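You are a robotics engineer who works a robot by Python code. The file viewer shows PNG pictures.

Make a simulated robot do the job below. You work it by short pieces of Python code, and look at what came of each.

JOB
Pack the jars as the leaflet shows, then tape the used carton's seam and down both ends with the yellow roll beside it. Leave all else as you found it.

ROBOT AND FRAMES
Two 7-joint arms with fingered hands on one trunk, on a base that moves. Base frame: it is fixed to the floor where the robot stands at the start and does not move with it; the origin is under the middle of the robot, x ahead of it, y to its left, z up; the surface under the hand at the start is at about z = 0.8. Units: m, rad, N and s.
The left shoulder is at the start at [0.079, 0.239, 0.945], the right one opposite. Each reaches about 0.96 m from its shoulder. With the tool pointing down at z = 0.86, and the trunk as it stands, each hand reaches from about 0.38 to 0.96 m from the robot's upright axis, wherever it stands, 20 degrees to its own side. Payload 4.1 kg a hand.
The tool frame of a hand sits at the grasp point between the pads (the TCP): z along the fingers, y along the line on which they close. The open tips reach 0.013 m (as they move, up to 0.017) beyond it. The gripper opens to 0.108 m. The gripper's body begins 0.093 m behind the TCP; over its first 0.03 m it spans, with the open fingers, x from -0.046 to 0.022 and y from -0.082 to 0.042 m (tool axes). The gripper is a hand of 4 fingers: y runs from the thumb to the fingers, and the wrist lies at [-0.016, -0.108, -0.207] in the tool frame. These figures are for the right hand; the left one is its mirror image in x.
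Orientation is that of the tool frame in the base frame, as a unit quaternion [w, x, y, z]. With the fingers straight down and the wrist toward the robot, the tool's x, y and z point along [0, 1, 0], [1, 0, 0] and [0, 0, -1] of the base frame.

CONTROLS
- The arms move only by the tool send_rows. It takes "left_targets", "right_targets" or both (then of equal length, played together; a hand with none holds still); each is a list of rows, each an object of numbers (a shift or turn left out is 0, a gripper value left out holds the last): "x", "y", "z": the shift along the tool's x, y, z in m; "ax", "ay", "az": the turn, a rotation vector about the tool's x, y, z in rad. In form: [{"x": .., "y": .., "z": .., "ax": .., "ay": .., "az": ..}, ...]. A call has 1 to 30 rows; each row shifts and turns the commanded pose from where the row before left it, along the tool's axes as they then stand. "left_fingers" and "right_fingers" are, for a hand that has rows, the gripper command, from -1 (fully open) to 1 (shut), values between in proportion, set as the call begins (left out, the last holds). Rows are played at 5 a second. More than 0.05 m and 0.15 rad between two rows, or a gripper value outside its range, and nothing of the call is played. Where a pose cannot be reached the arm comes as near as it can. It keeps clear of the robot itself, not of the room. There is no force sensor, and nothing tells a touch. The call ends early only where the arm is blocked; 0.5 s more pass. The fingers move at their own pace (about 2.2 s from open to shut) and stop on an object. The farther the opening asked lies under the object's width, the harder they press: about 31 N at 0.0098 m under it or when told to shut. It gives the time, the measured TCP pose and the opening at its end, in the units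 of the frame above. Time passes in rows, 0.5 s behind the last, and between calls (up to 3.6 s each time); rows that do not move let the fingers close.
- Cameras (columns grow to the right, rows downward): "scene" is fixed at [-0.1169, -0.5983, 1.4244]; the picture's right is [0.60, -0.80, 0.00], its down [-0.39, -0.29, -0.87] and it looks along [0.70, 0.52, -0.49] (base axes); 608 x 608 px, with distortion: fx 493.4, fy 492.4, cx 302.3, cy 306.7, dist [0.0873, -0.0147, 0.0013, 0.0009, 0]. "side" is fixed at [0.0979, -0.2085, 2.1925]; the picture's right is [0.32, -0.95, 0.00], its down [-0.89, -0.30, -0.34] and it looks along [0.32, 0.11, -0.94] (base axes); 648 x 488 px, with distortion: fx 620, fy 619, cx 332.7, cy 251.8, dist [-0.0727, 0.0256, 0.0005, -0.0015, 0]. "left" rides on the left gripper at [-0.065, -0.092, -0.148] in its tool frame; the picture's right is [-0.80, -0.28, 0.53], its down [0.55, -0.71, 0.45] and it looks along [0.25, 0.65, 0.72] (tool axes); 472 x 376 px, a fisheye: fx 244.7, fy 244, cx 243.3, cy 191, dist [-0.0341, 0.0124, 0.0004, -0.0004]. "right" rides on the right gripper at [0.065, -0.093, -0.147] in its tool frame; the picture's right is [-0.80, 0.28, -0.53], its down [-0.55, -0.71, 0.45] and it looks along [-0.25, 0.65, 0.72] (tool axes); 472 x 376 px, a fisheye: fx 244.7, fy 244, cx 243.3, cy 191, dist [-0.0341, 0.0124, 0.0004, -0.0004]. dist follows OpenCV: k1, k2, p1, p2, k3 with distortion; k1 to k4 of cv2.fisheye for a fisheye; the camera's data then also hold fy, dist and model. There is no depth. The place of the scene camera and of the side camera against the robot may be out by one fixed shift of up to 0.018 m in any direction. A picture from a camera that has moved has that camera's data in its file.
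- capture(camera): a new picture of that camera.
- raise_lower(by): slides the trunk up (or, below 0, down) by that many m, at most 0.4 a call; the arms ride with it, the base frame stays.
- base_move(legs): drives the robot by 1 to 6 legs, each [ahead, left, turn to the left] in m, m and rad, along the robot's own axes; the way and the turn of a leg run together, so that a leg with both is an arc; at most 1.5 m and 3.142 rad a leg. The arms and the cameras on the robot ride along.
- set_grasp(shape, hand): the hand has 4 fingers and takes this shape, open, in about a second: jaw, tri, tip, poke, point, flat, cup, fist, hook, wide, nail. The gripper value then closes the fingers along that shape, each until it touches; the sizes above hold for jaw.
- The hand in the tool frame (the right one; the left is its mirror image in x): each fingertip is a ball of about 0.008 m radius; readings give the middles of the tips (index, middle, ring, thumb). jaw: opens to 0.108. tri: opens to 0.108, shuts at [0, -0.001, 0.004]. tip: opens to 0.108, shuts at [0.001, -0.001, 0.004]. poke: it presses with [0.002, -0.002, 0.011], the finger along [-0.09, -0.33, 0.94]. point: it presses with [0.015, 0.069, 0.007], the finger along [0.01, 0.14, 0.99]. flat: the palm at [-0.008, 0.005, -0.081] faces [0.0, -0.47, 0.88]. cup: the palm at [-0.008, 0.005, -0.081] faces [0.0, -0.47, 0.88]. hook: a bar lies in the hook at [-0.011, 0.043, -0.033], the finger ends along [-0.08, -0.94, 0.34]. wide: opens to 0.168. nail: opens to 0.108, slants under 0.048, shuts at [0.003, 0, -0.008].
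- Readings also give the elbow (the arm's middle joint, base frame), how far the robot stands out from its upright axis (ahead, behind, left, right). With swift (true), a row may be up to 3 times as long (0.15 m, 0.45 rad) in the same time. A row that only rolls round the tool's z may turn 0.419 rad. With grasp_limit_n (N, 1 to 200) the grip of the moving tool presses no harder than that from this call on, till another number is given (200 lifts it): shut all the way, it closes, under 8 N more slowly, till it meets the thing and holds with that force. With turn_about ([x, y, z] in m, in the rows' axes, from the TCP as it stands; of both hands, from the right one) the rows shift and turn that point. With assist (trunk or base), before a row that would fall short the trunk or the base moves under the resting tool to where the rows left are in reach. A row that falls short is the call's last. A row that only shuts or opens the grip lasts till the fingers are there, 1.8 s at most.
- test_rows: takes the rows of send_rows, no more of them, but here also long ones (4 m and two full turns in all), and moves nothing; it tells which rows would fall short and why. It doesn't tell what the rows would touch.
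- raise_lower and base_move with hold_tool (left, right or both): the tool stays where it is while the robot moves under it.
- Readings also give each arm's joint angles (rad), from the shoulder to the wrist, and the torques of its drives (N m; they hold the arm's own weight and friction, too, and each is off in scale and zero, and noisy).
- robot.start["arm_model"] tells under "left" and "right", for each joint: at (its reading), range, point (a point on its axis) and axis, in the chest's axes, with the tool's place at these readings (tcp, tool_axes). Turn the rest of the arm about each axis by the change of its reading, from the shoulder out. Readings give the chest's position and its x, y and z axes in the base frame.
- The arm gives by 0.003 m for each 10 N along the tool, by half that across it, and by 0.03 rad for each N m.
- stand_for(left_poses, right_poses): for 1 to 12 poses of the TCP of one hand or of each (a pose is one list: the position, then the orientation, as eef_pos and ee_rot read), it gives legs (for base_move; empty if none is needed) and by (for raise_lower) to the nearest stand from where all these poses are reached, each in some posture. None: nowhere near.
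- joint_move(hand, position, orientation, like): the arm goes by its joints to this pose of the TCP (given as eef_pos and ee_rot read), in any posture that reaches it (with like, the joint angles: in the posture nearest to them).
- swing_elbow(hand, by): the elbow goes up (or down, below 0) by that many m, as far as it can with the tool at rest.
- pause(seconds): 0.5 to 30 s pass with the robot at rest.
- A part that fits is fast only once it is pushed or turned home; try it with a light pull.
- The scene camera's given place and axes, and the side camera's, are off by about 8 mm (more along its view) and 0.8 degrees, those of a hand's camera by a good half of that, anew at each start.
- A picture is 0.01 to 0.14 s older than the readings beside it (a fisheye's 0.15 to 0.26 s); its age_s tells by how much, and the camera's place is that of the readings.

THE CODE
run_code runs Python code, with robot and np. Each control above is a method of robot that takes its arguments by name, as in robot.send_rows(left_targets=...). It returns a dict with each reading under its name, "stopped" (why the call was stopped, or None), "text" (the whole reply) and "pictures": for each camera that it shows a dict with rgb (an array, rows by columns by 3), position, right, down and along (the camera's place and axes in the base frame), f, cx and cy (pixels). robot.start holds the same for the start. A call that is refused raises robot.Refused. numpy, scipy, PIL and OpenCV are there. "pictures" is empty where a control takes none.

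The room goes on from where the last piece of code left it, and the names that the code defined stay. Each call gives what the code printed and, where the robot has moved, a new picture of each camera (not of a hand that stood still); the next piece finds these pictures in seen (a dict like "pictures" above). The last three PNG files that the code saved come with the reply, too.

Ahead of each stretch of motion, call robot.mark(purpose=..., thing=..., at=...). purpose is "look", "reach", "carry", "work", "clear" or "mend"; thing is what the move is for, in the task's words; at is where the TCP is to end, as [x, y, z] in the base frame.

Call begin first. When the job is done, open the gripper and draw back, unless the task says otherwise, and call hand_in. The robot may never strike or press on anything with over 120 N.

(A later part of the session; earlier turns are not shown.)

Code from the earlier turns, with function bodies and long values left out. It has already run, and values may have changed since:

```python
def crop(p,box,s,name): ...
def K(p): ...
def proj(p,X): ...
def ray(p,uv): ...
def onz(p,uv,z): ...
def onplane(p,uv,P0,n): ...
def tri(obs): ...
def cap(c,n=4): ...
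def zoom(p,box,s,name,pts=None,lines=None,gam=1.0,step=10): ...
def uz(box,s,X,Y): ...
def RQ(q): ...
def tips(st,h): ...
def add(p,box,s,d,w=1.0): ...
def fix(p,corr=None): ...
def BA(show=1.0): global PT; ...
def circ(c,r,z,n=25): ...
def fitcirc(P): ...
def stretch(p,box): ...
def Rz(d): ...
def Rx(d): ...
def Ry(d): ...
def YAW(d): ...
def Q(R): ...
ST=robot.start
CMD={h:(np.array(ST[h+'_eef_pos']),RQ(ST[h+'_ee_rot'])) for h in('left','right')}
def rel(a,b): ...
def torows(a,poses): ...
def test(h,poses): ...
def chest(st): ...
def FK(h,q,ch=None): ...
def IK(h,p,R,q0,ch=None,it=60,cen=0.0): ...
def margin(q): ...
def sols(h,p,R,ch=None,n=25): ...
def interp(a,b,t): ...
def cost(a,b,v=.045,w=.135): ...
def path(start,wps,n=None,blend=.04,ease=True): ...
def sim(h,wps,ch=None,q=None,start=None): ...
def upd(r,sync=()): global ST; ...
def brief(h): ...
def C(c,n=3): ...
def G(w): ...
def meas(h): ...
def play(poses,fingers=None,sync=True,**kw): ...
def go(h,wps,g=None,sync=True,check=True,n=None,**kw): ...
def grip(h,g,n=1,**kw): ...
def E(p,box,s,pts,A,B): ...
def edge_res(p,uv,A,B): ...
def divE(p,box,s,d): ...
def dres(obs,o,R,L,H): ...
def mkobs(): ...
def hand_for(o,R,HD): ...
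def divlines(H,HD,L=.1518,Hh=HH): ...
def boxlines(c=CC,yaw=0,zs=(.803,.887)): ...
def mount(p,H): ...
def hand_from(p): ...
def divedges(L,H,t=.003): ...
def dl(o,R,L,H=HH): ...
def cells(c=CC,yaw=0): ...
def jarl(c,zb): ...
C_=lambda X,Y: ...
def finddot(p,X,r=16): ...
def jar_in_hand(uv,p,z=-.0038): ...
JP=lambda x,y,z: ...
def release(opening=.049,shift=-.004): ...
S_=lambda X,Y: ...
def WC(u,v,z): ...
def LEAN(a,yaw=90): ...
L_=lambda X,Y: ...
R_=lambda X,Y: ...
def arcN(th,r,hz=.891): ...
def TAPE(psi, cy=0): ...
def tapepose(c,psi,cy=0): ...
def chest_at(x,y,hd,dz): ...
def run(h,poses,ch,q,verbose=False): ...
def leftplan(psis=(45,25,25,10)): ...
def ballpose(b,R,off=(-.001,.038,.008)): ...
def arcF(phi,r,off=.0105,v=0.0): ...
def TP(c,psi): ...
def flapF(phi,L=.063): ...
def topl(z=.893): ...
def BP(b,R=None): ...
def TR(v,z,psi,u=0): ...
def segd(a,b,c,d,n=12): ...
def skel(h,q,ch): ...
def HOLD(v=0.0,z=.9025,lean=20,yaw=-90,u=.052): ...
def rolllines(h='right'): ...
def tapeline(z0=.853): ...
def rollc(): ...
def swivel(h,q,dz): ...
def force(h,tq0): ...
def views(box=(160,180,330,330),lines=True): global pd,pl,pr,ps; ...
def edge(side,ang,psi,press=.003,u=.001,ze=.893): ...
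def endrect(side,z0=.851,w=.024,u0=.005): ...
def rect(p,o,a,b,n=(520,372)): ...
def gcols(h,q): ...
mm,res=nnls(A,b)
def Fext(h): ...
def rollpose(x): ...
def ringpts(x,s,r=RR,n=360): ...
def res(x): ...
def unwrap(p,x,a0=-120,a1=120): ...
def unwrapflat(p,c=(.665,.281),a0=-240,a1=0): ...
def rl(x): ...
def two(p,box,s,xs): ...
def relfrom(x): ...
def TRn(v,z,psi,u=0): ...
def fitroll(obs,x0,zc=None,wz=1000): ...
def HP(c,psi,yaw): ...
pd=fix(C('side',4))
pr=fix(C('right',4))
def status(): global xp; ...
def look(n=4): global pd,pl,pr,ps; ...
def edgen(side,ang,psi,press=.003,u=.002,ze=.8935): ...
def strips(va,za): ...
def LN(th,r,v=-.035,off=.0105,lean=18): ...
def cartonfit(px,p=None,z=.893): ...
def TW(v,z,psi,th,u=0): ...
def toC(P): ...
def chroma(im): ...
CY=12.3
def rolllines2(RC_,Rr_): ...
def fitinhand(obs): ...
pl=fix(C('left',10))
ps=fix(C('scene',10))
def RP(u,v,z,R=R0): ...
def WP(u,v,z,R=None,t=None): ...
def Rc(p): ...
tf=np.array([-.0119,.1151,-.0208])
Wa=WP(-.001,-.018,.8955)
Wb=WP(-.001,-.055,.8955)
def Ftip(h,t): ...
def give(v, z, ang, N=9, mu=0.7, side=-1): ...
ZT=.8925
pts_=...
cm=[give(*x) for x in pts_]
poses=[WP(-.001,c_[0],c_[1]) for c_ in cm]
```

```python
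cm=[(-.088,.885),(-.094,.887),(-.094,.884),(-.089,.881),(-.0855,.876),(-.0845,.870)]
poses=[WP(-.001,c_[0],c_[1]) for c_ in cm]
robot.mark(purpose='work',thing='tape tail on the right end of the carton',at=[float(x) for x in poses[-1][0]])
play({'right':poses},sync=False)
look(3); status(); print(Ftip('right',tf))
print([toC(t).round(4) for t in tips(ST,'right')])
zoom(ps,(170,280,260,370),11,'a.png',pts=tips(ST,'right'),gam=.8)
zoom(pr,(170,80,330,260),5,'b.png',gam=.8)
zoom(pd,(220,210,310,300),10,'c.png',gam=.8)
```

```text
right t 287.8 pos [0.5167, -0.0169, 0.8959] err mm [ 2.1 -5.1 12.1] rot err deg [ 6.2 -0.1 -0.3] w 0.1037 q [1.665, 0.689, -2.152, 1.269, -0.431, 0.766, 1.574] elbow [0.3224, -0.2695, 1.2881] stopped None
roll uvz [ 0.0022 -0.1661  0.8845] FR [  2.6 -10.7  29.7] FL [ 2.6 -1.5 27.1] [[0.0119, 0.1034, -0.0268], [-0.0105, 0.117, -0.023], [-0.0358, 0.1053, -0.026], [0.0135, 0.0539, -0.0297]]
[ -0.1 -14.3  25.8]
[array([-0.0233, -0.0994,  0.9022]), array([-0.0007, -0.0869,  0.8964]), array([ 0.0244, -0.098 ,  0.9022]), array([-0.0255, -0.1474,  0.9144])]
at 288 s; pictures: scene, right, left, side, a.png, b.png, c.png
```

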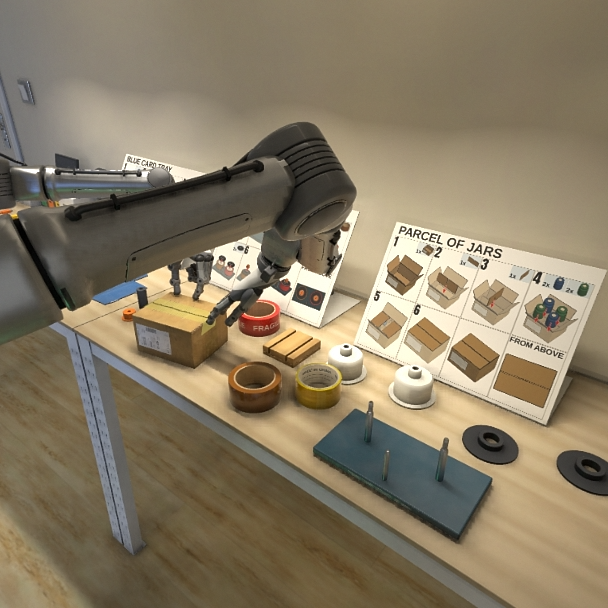

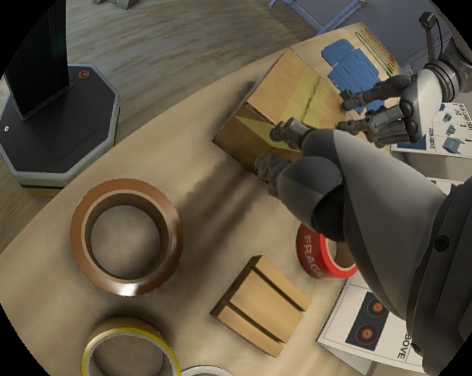

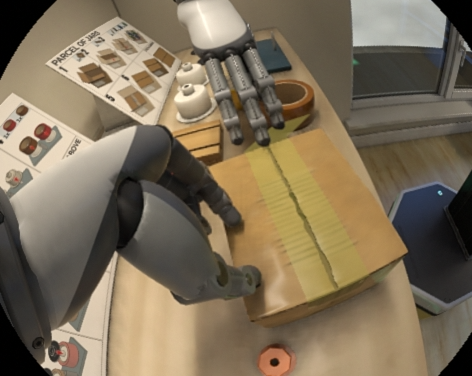

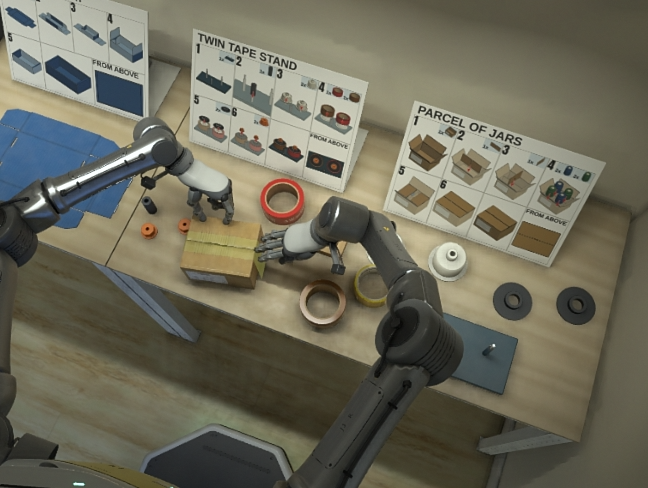

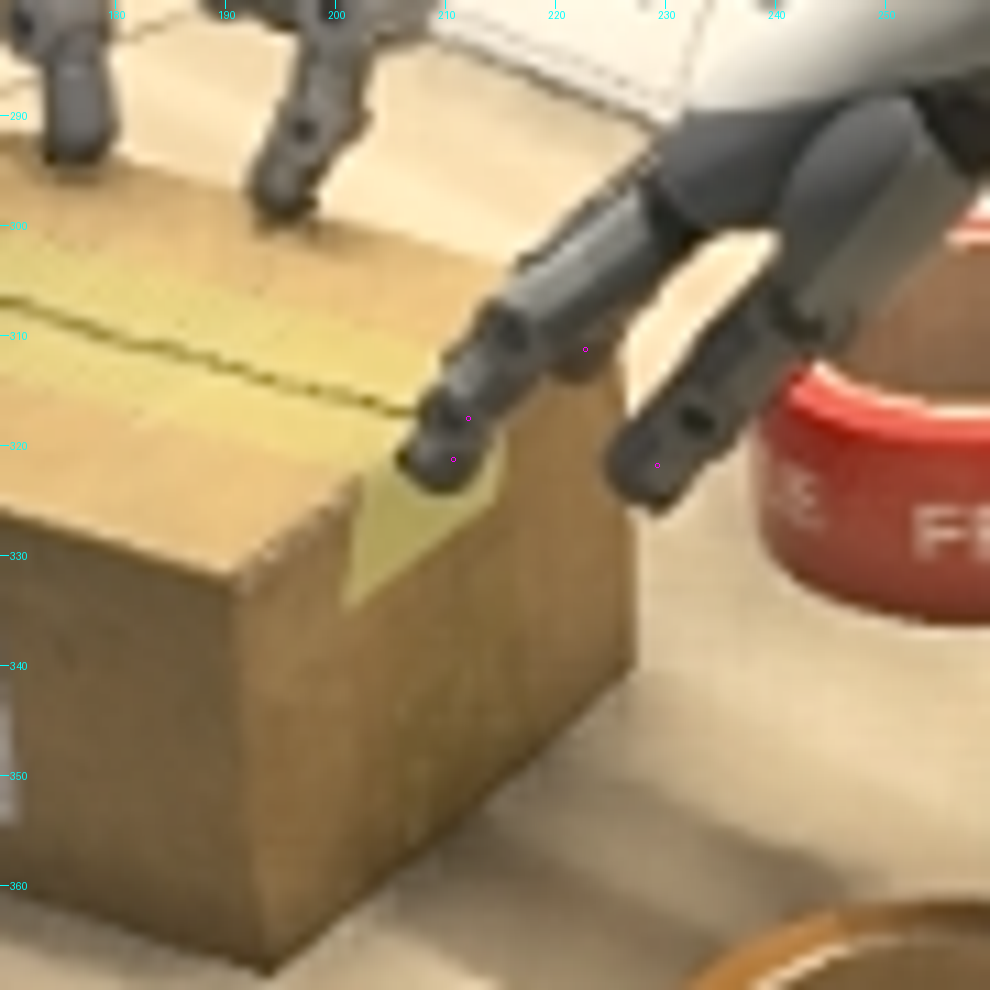

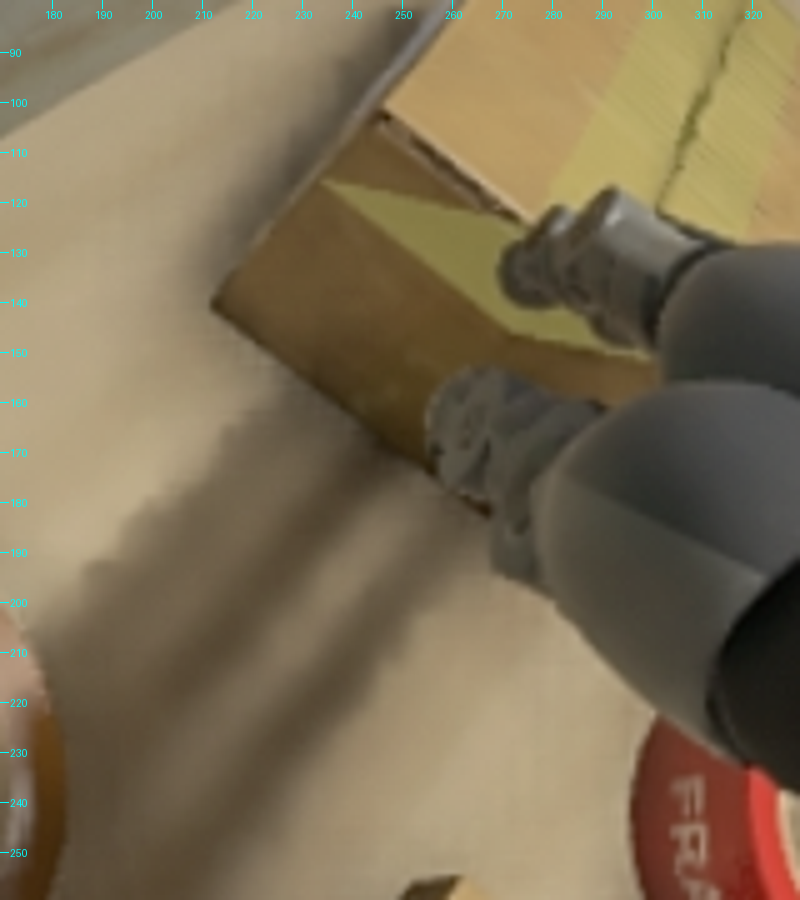

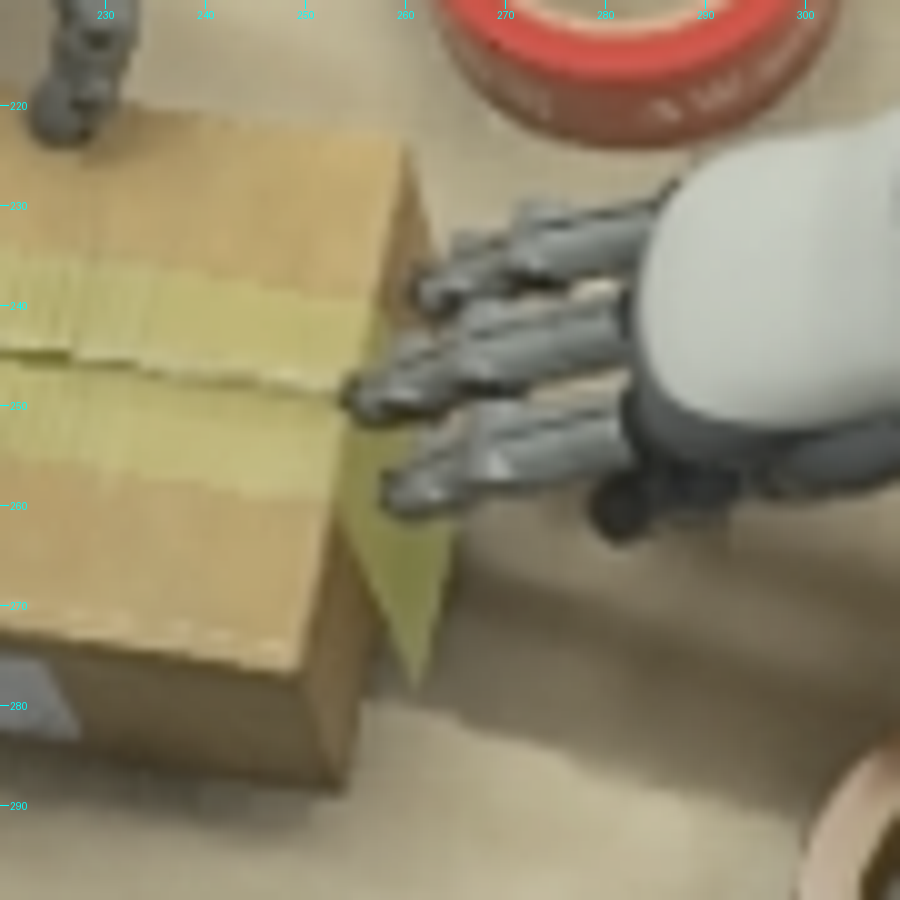

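```python
RW2=Rz(CY)@YAW(90)@Rx(27)
w1=WP(-.001,-.090,.893); w2=WP(-.001,-.097,.900); w3=WP(-.001,-.098,.890,RW2); w4=WP(-.001,-.093,.876,RW2)
robot.mark(purpose='mend',thing='tape tail on the right end of the carton',at=[float(x) for x in w4[0]])
go('right',[(w1[0],w1[1],.012,.002),(w2[0],w2[1],.008,.002),(w3[0],w3[1],.01,.003),(w4[0],w4[1],.008)],sync=False)
look(3); status(); print(Ftip('right',tf))
print([toC(t).round(4) for t in tips(ST,'right')])
zoom(ps,(170,280,260,370),11,'a.png',pts=tips(ST,'right'),gam=.8)
zoom(pr,(170,80,330,260),5,'b.png',gam=.8)
zoom(pd,(220,210,310,300),10,'c.png',gam=.8)
```

```text
right t 289.9 pos [0.5147, -0.0164, 0.91] err mm [-0.9 -0.4  0.3] rot err deg [0.  0.1 0.2] w 0.1037 q [1.792, 0.572, -2.236, 1.243, -0.646, 0.838, 1.85] elbow [0.3261, -0.2146, 1.3215] stopped None
roll uvz [-0.0004 -0.1698  0.8877] FR [-1.6 -0.2  3.1] FL [-0.3  0.3 28.9] [[0.0119, 0.1034, -0.0268], [-0.0122, 0.1111, -0.0174], [-0.0358, 0.1053, -0.026], [0.0135, 0.0539, -0.0297]]
[-1.2 -0.4  3.6]
[array([-0.0261, -0.1009,  0.887 ]), array([-0.002 , -0.0982,  0.8751]), array([ 0.0216, -0.0994,  0.8854]), array([-0.0275, -0.1437,  0.912 ])]
at 290 s; pictures: scene, right, left, side, a.png, b.png, c.png
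```

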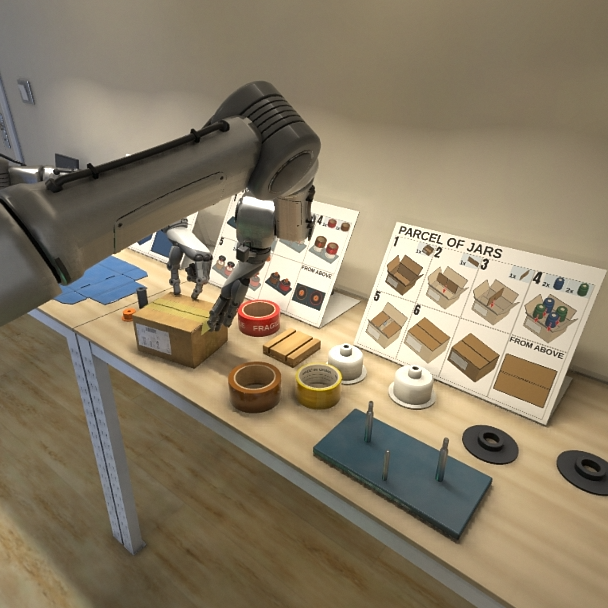

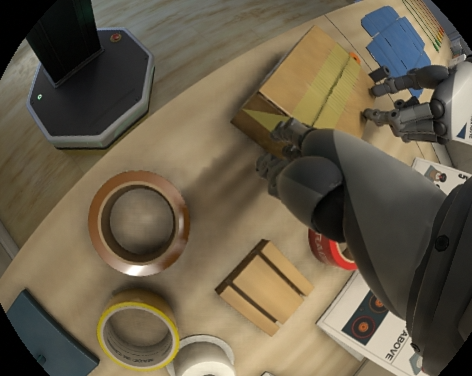

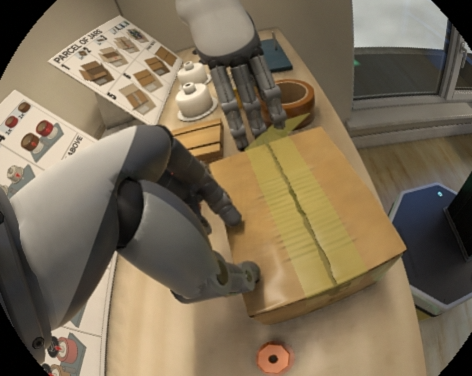

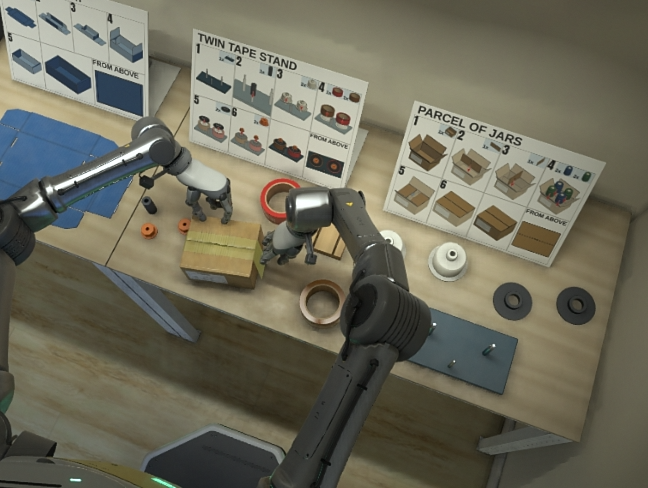

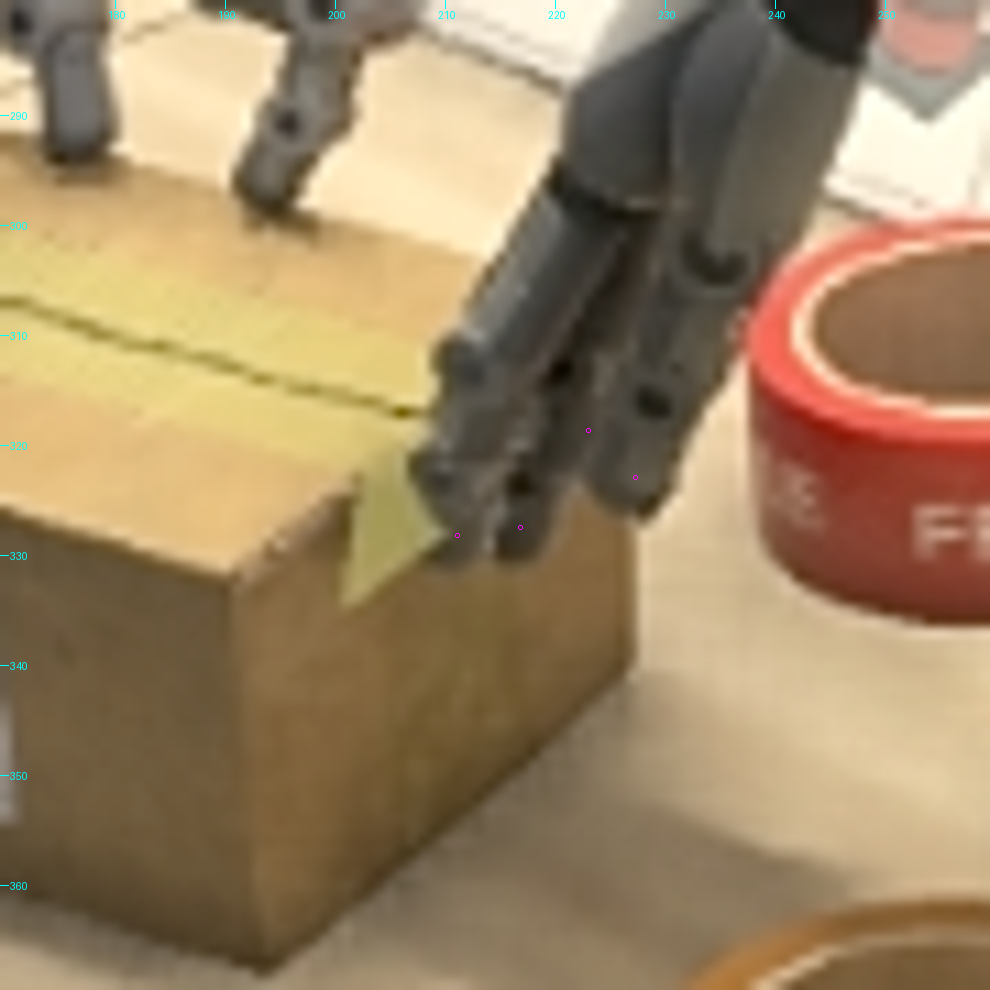

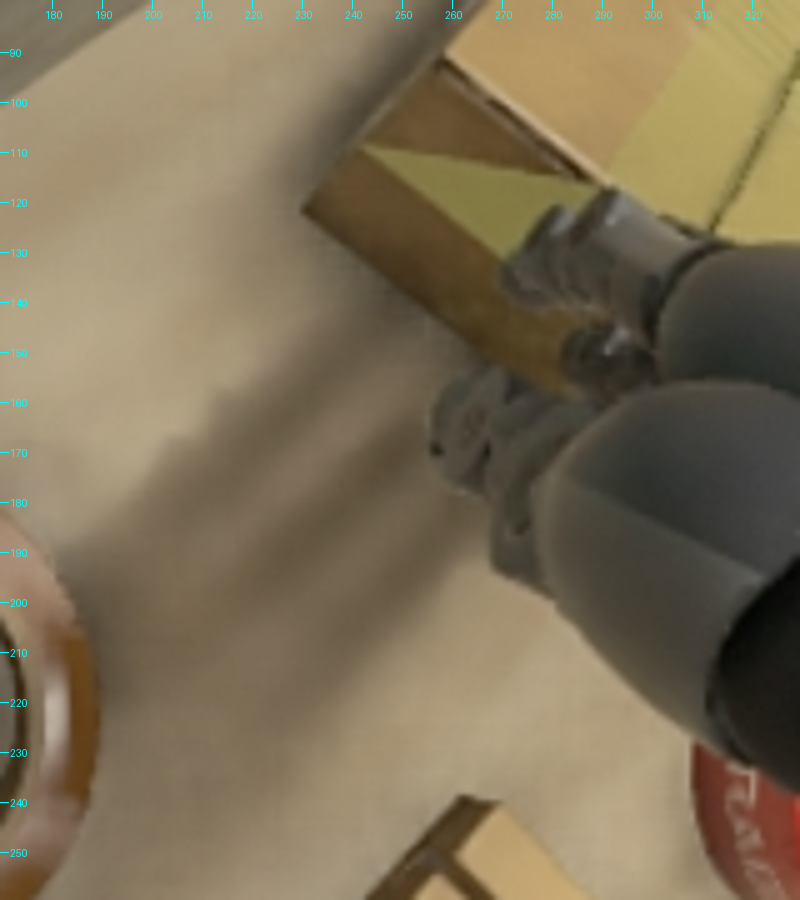

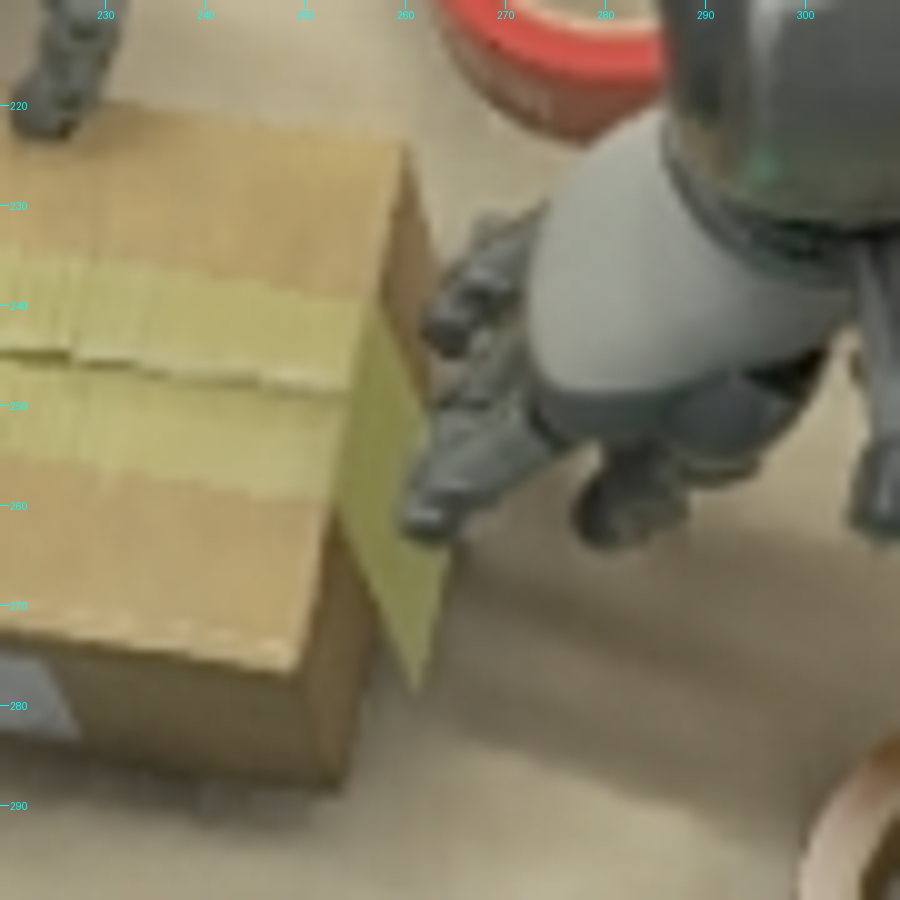

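```python
tf=np.array([-.0122,.1111,-.0174])
RW3=Rz(CY)@YAW(90)@Rx(17)
w1=WP(-.002,-.092,.876,RW3); w2=WP(-.002,-.081,.875,RW3)
robot.mark(purpose='work',thing='tape tail on the right end of the carton',at=[float(x) for x in w2[0]])
go('right',[(w1[0],w1[1],.01,.002),(w2[0],w2[1],.005)],sync=False)
look(3); status(); print(Ftip('right',tf))
print([toC(t).round(4) for t in tips(ST,'right')])
zoom(ps,(170,280,260,370),11,'a.png',pts=tips(ST,'right'),gam=.8)
zoom(pr,(170,80,330,260),5,'b.png',gam=.8)
zoom(pd,(220,210,310,300),10,'c.png',gam=.8)
```

```text
right t 291.4 pos [0.5099, -0.0075, 0.8913] err mm [-1.7 -3.6  0.5] rot err deg [ 0.  -0.2  0. ] w 0.1037 q [1.677, 0.641, -2.133, 1.25, -0.585, 0.798, 1.731] elbow [0.3262, -0.2463, 1.289] stopped None
roll uvz [-0.003  -0.1568  0.8755] FR [-0.3 -7.5  5.4] FL [-0.3  0.1 29.4] [[0.0119, 0.1034, -0.0268], [-0.0107, 0.1085, -0.0127], [-0.0353, 0.1036, -0.0254], [0.0135, 0.0539, -0.0297]]
[-1.3 -7.9  5.4]
[array([-0.0286, -0.0887,  0.8866]), array([-0.0059, -0.088 ,  0.8717]), array([ 0.0186, -0.0889,  0.8854]), array([-0.0302, -0.1352,  0.9038])]
at 291 s; pictures: scene, right, side, a.png, b.png, c.png
```

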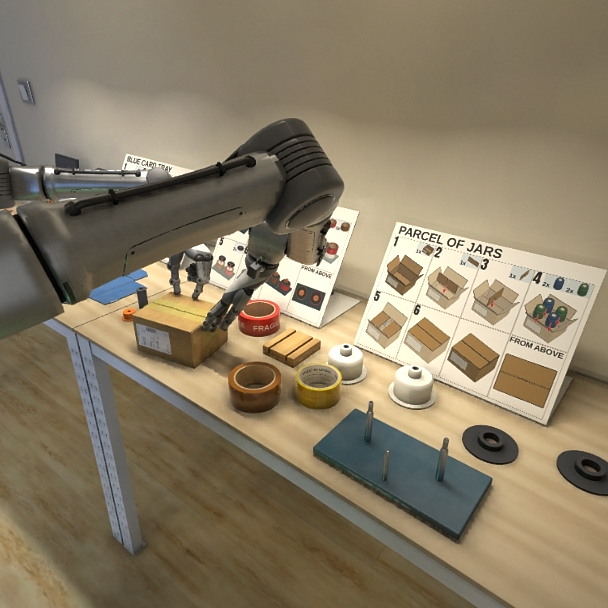

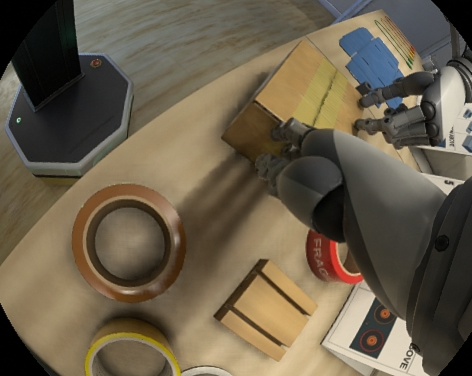

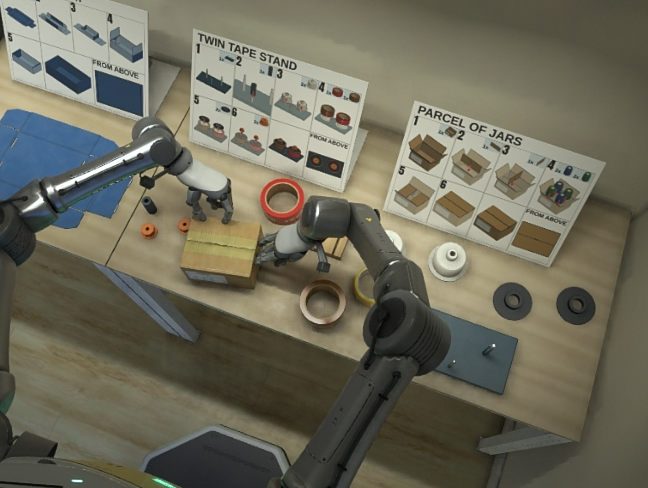

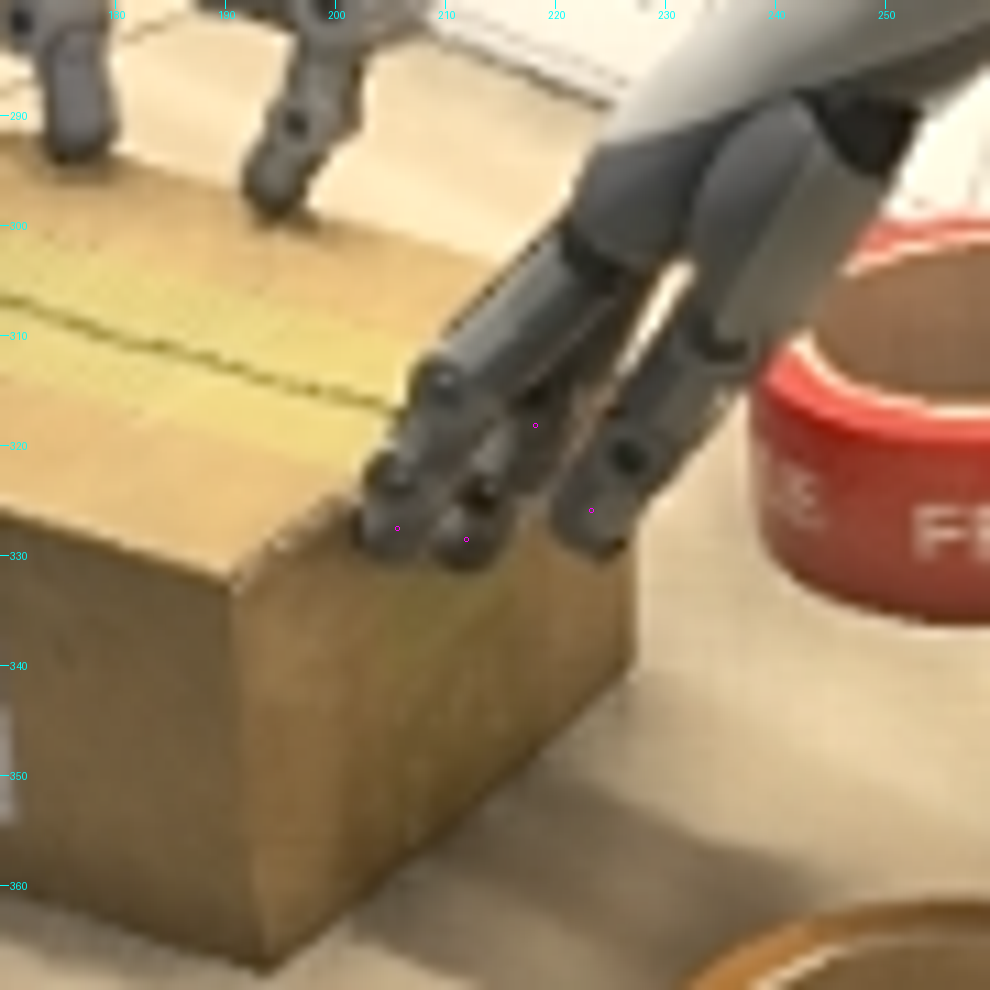

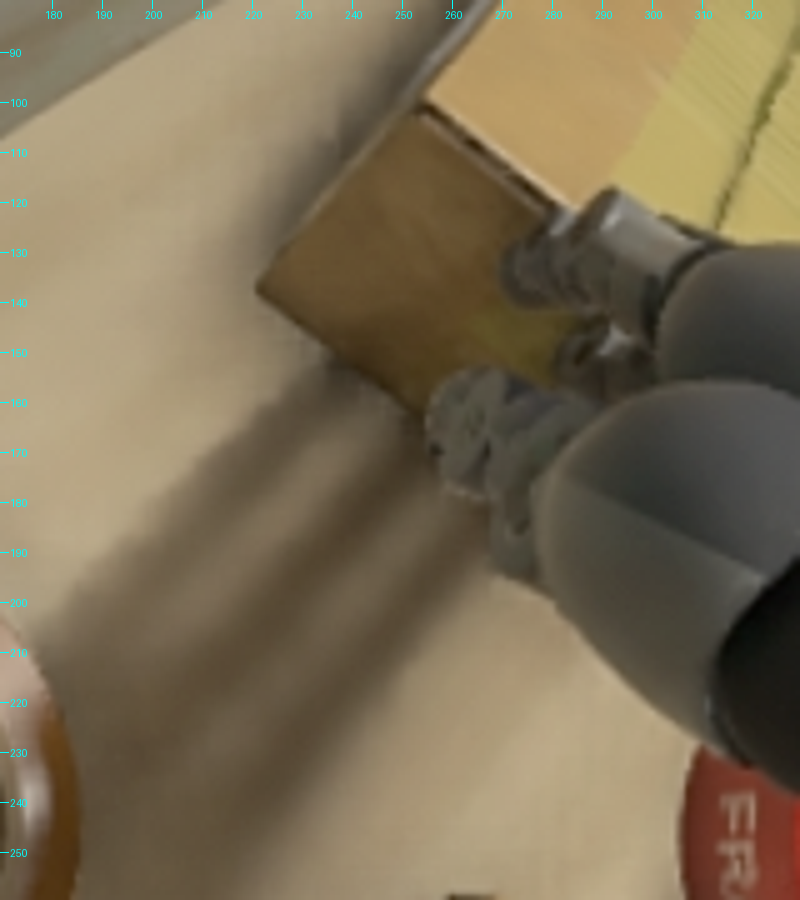

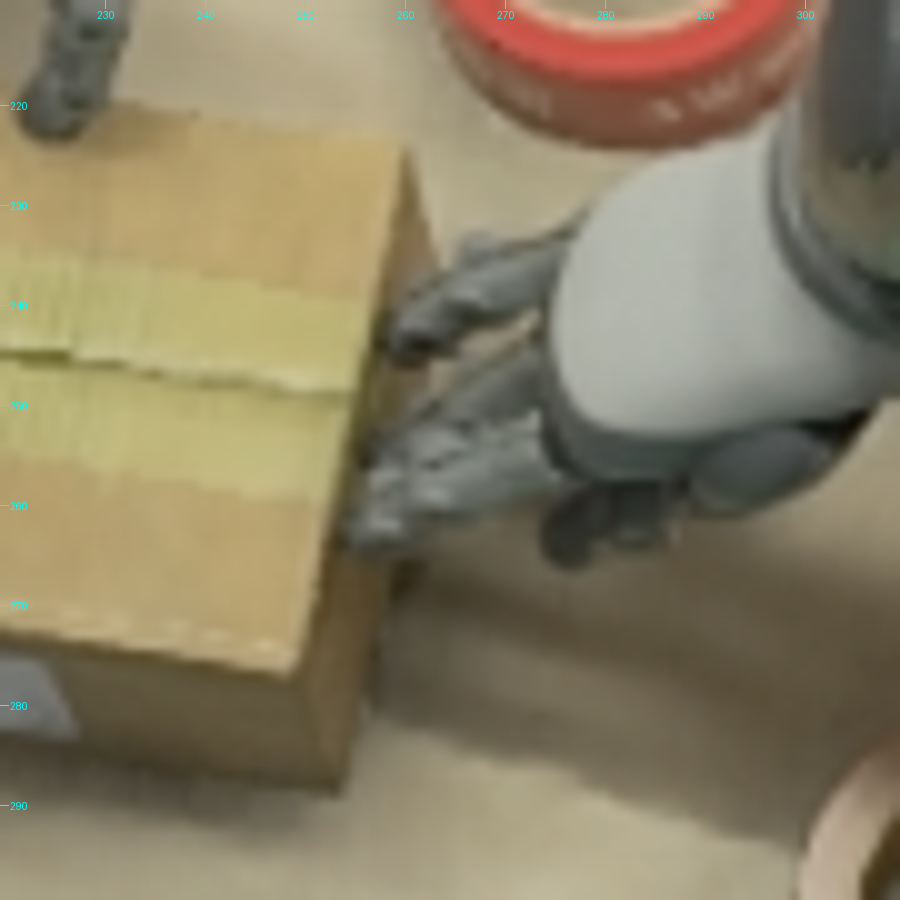

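```python
w2=WP(.001,-.0815,.840,RW3)
robot.mark(purpose='work',thing='tape tail on the right end of the carton',at=[float(x) for x in w2[0]])
go('right',[(w2[0],w2[1],.007)],sync=False)
look(4); status(); print(Ftip('right',tf))
print([toC(t).round(4) for t in tips(ST,'right')])
zoom(ps,(170,280,260,370),11,'a.png',pts=tips(ST,'right'),gam=.8)
zoom(pr,(170,80,330,260),5,'b.png',gam=.8)
zoom(pd,(170,200,310,300),7,'c.png',gam=.8,lines=[topl(.8945)])
```

```text
right t 293.3 pos [0.5151, -0.0106, 0.8561] err mm [ 0.5 -6.8  0.3] rot err deg [ 0.3 -0.3  0.1] w 0.1037 q [1.613, 0.613, -2.129, 1.196, -0.585, 0.775, 1.693] elbow [0.3317, -0.2485, 1.2627] stopped None
roll uvz [ 0.0015 -0.1609  0.8405] FR [  0.9 -12.3   6. ] FL [ 0.  -0.5 29.8] [[0.0119, 0.1034, -0.0268], [-0.012, 0.111, -0.0172], [-0.0349, 0.1028, -0.0226], [0.0135, 0.0539, -0.0297]]
[ -1.2 -12.8   5.9]
[array([-0.0242, -0.0929,  0.8518]), array([-0.0002, -0.0883,  0.8406]), array([ 0.0227, -0.0946,  0.8482]), array([-0.0258, -0.1394,  0.8689])]
at 293 s; pictures: scene, right, left, side, a.png, b.png, c.png
```

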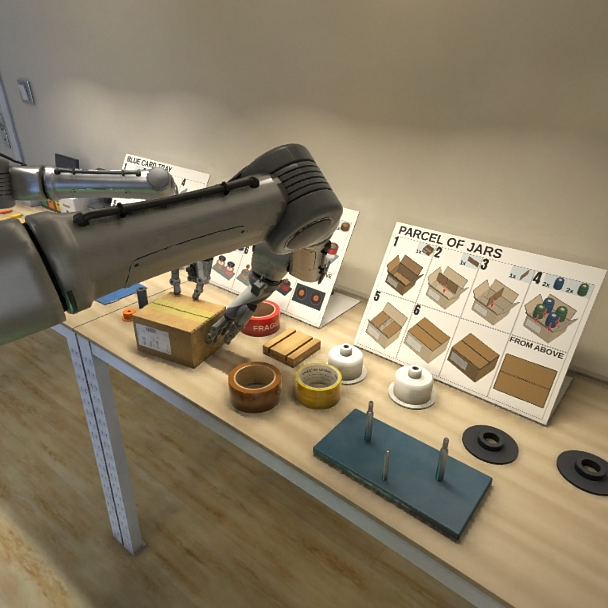

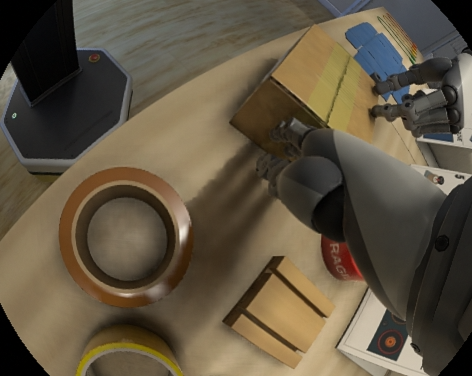

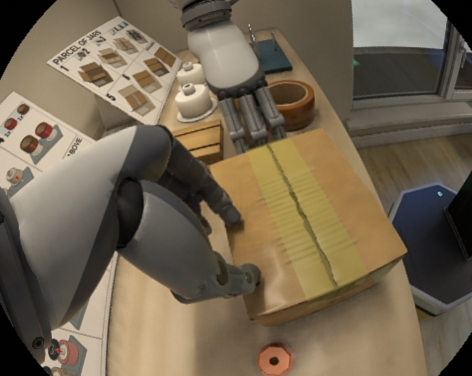

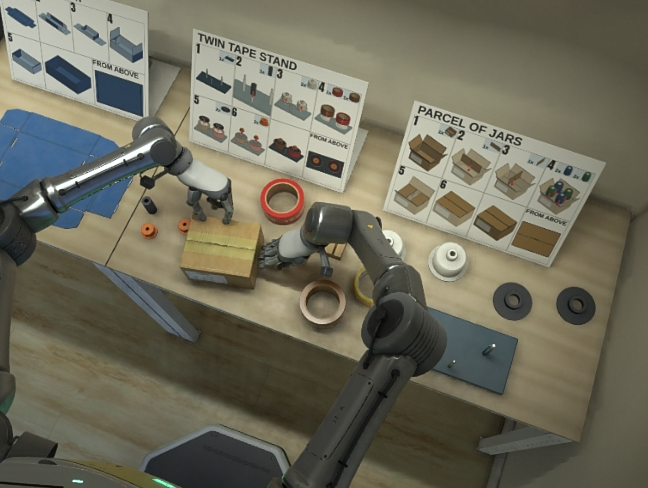

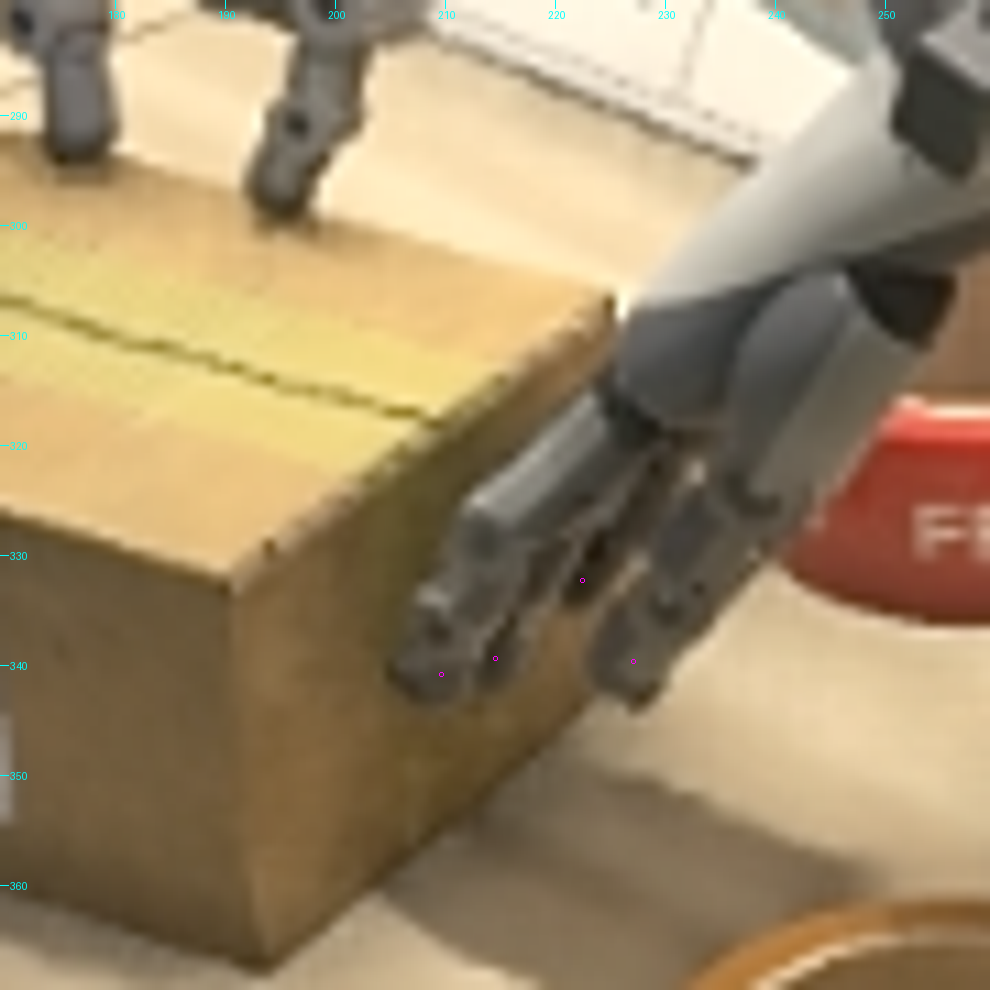

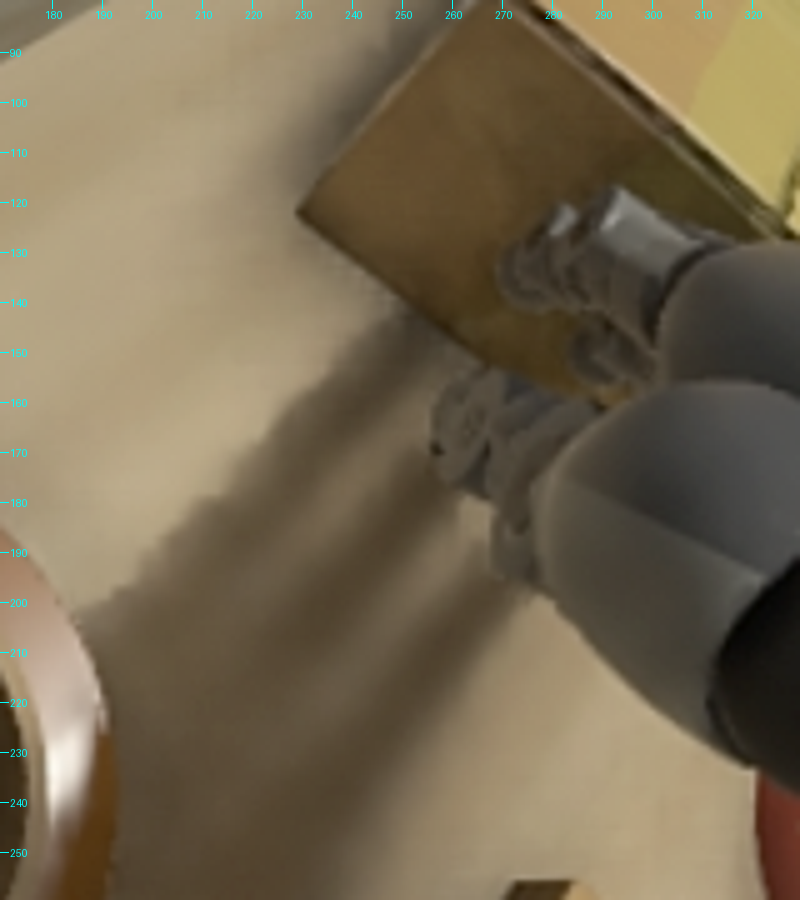

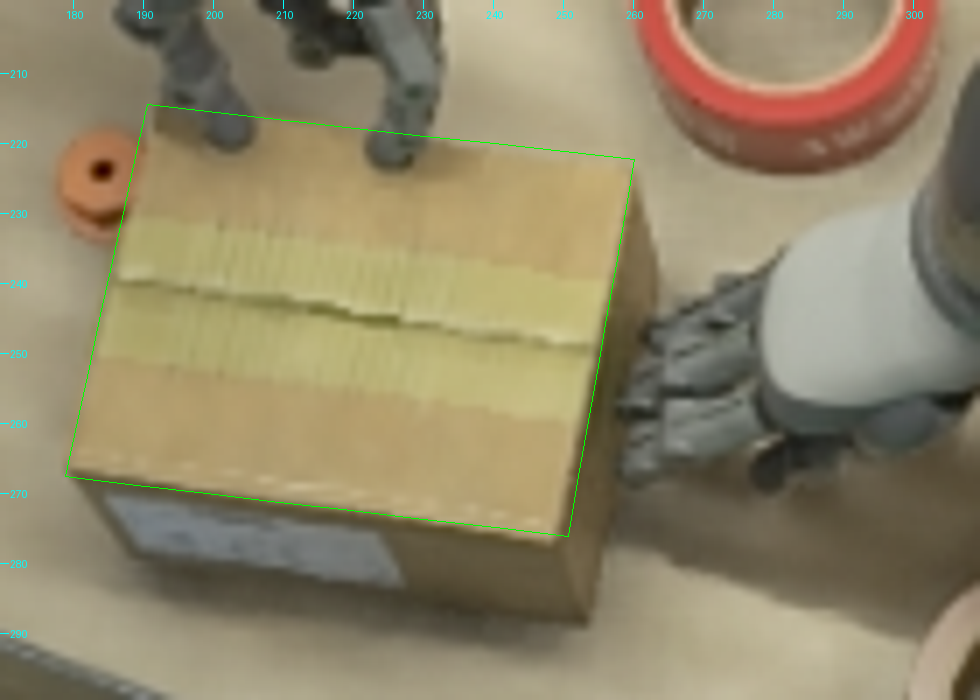

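```python
FT=np.array([[0.0119,0.1034,-0.0268],[-0.011,0.1151,-0.0208],[-0.0352,0.1065,-0.0259],[0.0135,0.0539,-0.0297]])
RT=Rz(CY)@Rz(-20)@Ry(-21)@YAW(90)@Rx(17)
tm=FT[:2].mean(0)
print(((FT-tm)@(Rz(-CY)@RT).T).round(4)); print('wrist',Rz(-CY)@RT@(np.array([-.016,-.108,-.207])-tm),'cam',Rz(-CY)@RT@(np.array([.065,-.093,-.147])-tm))
print('left tips',[toC(t).round(4) for t in tips(ST,'left')])
def TP(v,z,u=-.002): return WP(u,v,z,RT,tm)
wps_top=[(*WP(.0,-.098,.845,RW3),.012,.005),(*WP(-.003,-.098,.925,RW3),.035,.015),(*TP(.068,.925,-.008),.035,.015),(*TP(.070,.905),.012,.003),(*TP(.069,.888),.007,.002),(*TP(-.066,.888),.014,.002)]
pp=path(CMD['right'],wps_top); print(len(pp))
sub=[pp[i] for i in np.linspace(0,len(pp)-1,min(30,len(pp))).round().astype(int)]
print(robot.test_rows(right_targets=torows(CMD['right'],sub))['text'])
```

```text
[[-0.0132 -0.0002  0.0002]
 [ 0.0132  0.0002 -0.0002]
 [ 0.0296 -0.0129  0.0154]
 [-0.0363 -0.0413  0.0157]]
wrist [-0.1187 -0.1209  0.2288] cam [-0.17   -0.1056  0.1421]
left tips [array([ 0.0555, -0.0035,  0.9032]), array([0.0828, 0.0255, 0.9537]), array([0.1018, 0.0283, 0.9559]), array([0.057 , 0.0475, 0.9054])]
23
every row is in reach
right fingertips at the last pose, as now bent (base frame): [[0.481, 0.118, 0.889], [0.508, 0.119, 0.886], [0.526, 0.111, 0.902], [0.467, 0.074, 0.904]]
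at 293 s; pictures: scene, side
```

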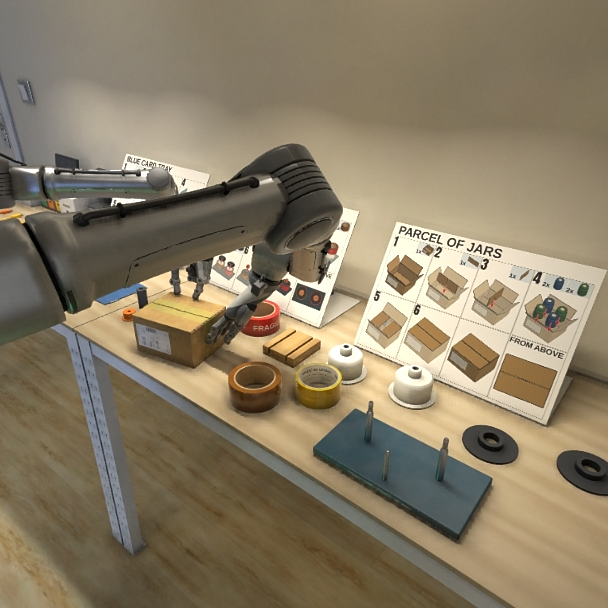

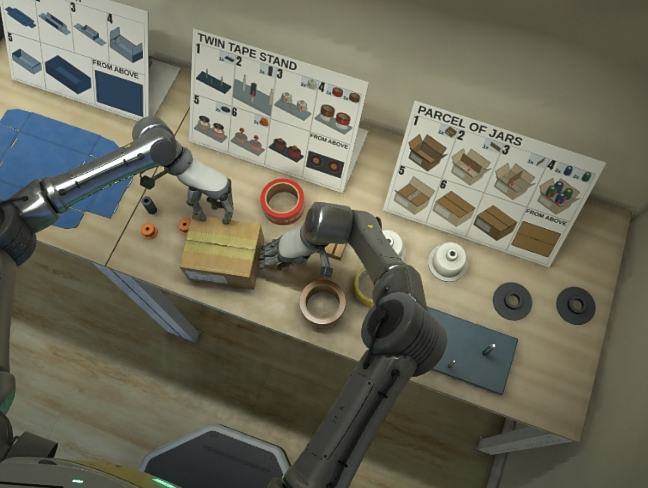

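```python
e_=TP(.071,.890,-.003)
robot.mark(purpose='reach',thing='tape strip on the carton',at=[float(x) for x in e_[0]])
go('right',wps_top[:3]+[(*TP(.071,.905,-.003),.012,.003),(*e_,.007)],sync=False)
look(4); status(); print(Ftip('right',tm))
print([toC(t).round(4) for t in tips(ST,'right')])
zoom(ps,(120,260,260,380),7,'a.png',pts=tips(ST,'right'),gam=.8)
zoom(pl,(200,90,420,330),4,'b.png',gam=.8)
```

```text
right t 296.6 pos [0.446, 0.1443, 0.9035] err mm [-2.7 -1.4  4.8] rot err deg [ 2.4 -0.8  0.2] w 0.1037 q [2.176, 0.171, -2.566, 1.648, -0.661, -0.072, 2.69] elbow [0.2788, -0.0369, 1.4118] stopped None
roll uvz [-0.0161 -0.003   0.8954] FR [ 0.3 -2.4 12.4] FL [ 1.7  0.5 27.5] [[0.011, 0.1052, -0.0277], [-0.0134, 0.1147, -0.021], [-0.0346, 0.1051, -0.0261], [0.0135, 0.0539, -0.0297]]
[-2.2 -5.1 12.1]
[array([-0.018 ,  0.0719,  0.9002]), array([0.0089, 0.0698, 0.9009]), array([0.022 , 0.0562, 0.9154]), array([-0.0426,  0.0286,  0.9129])]
at 297 s; pictures: scene, right, left, side, a.png, b.png
```

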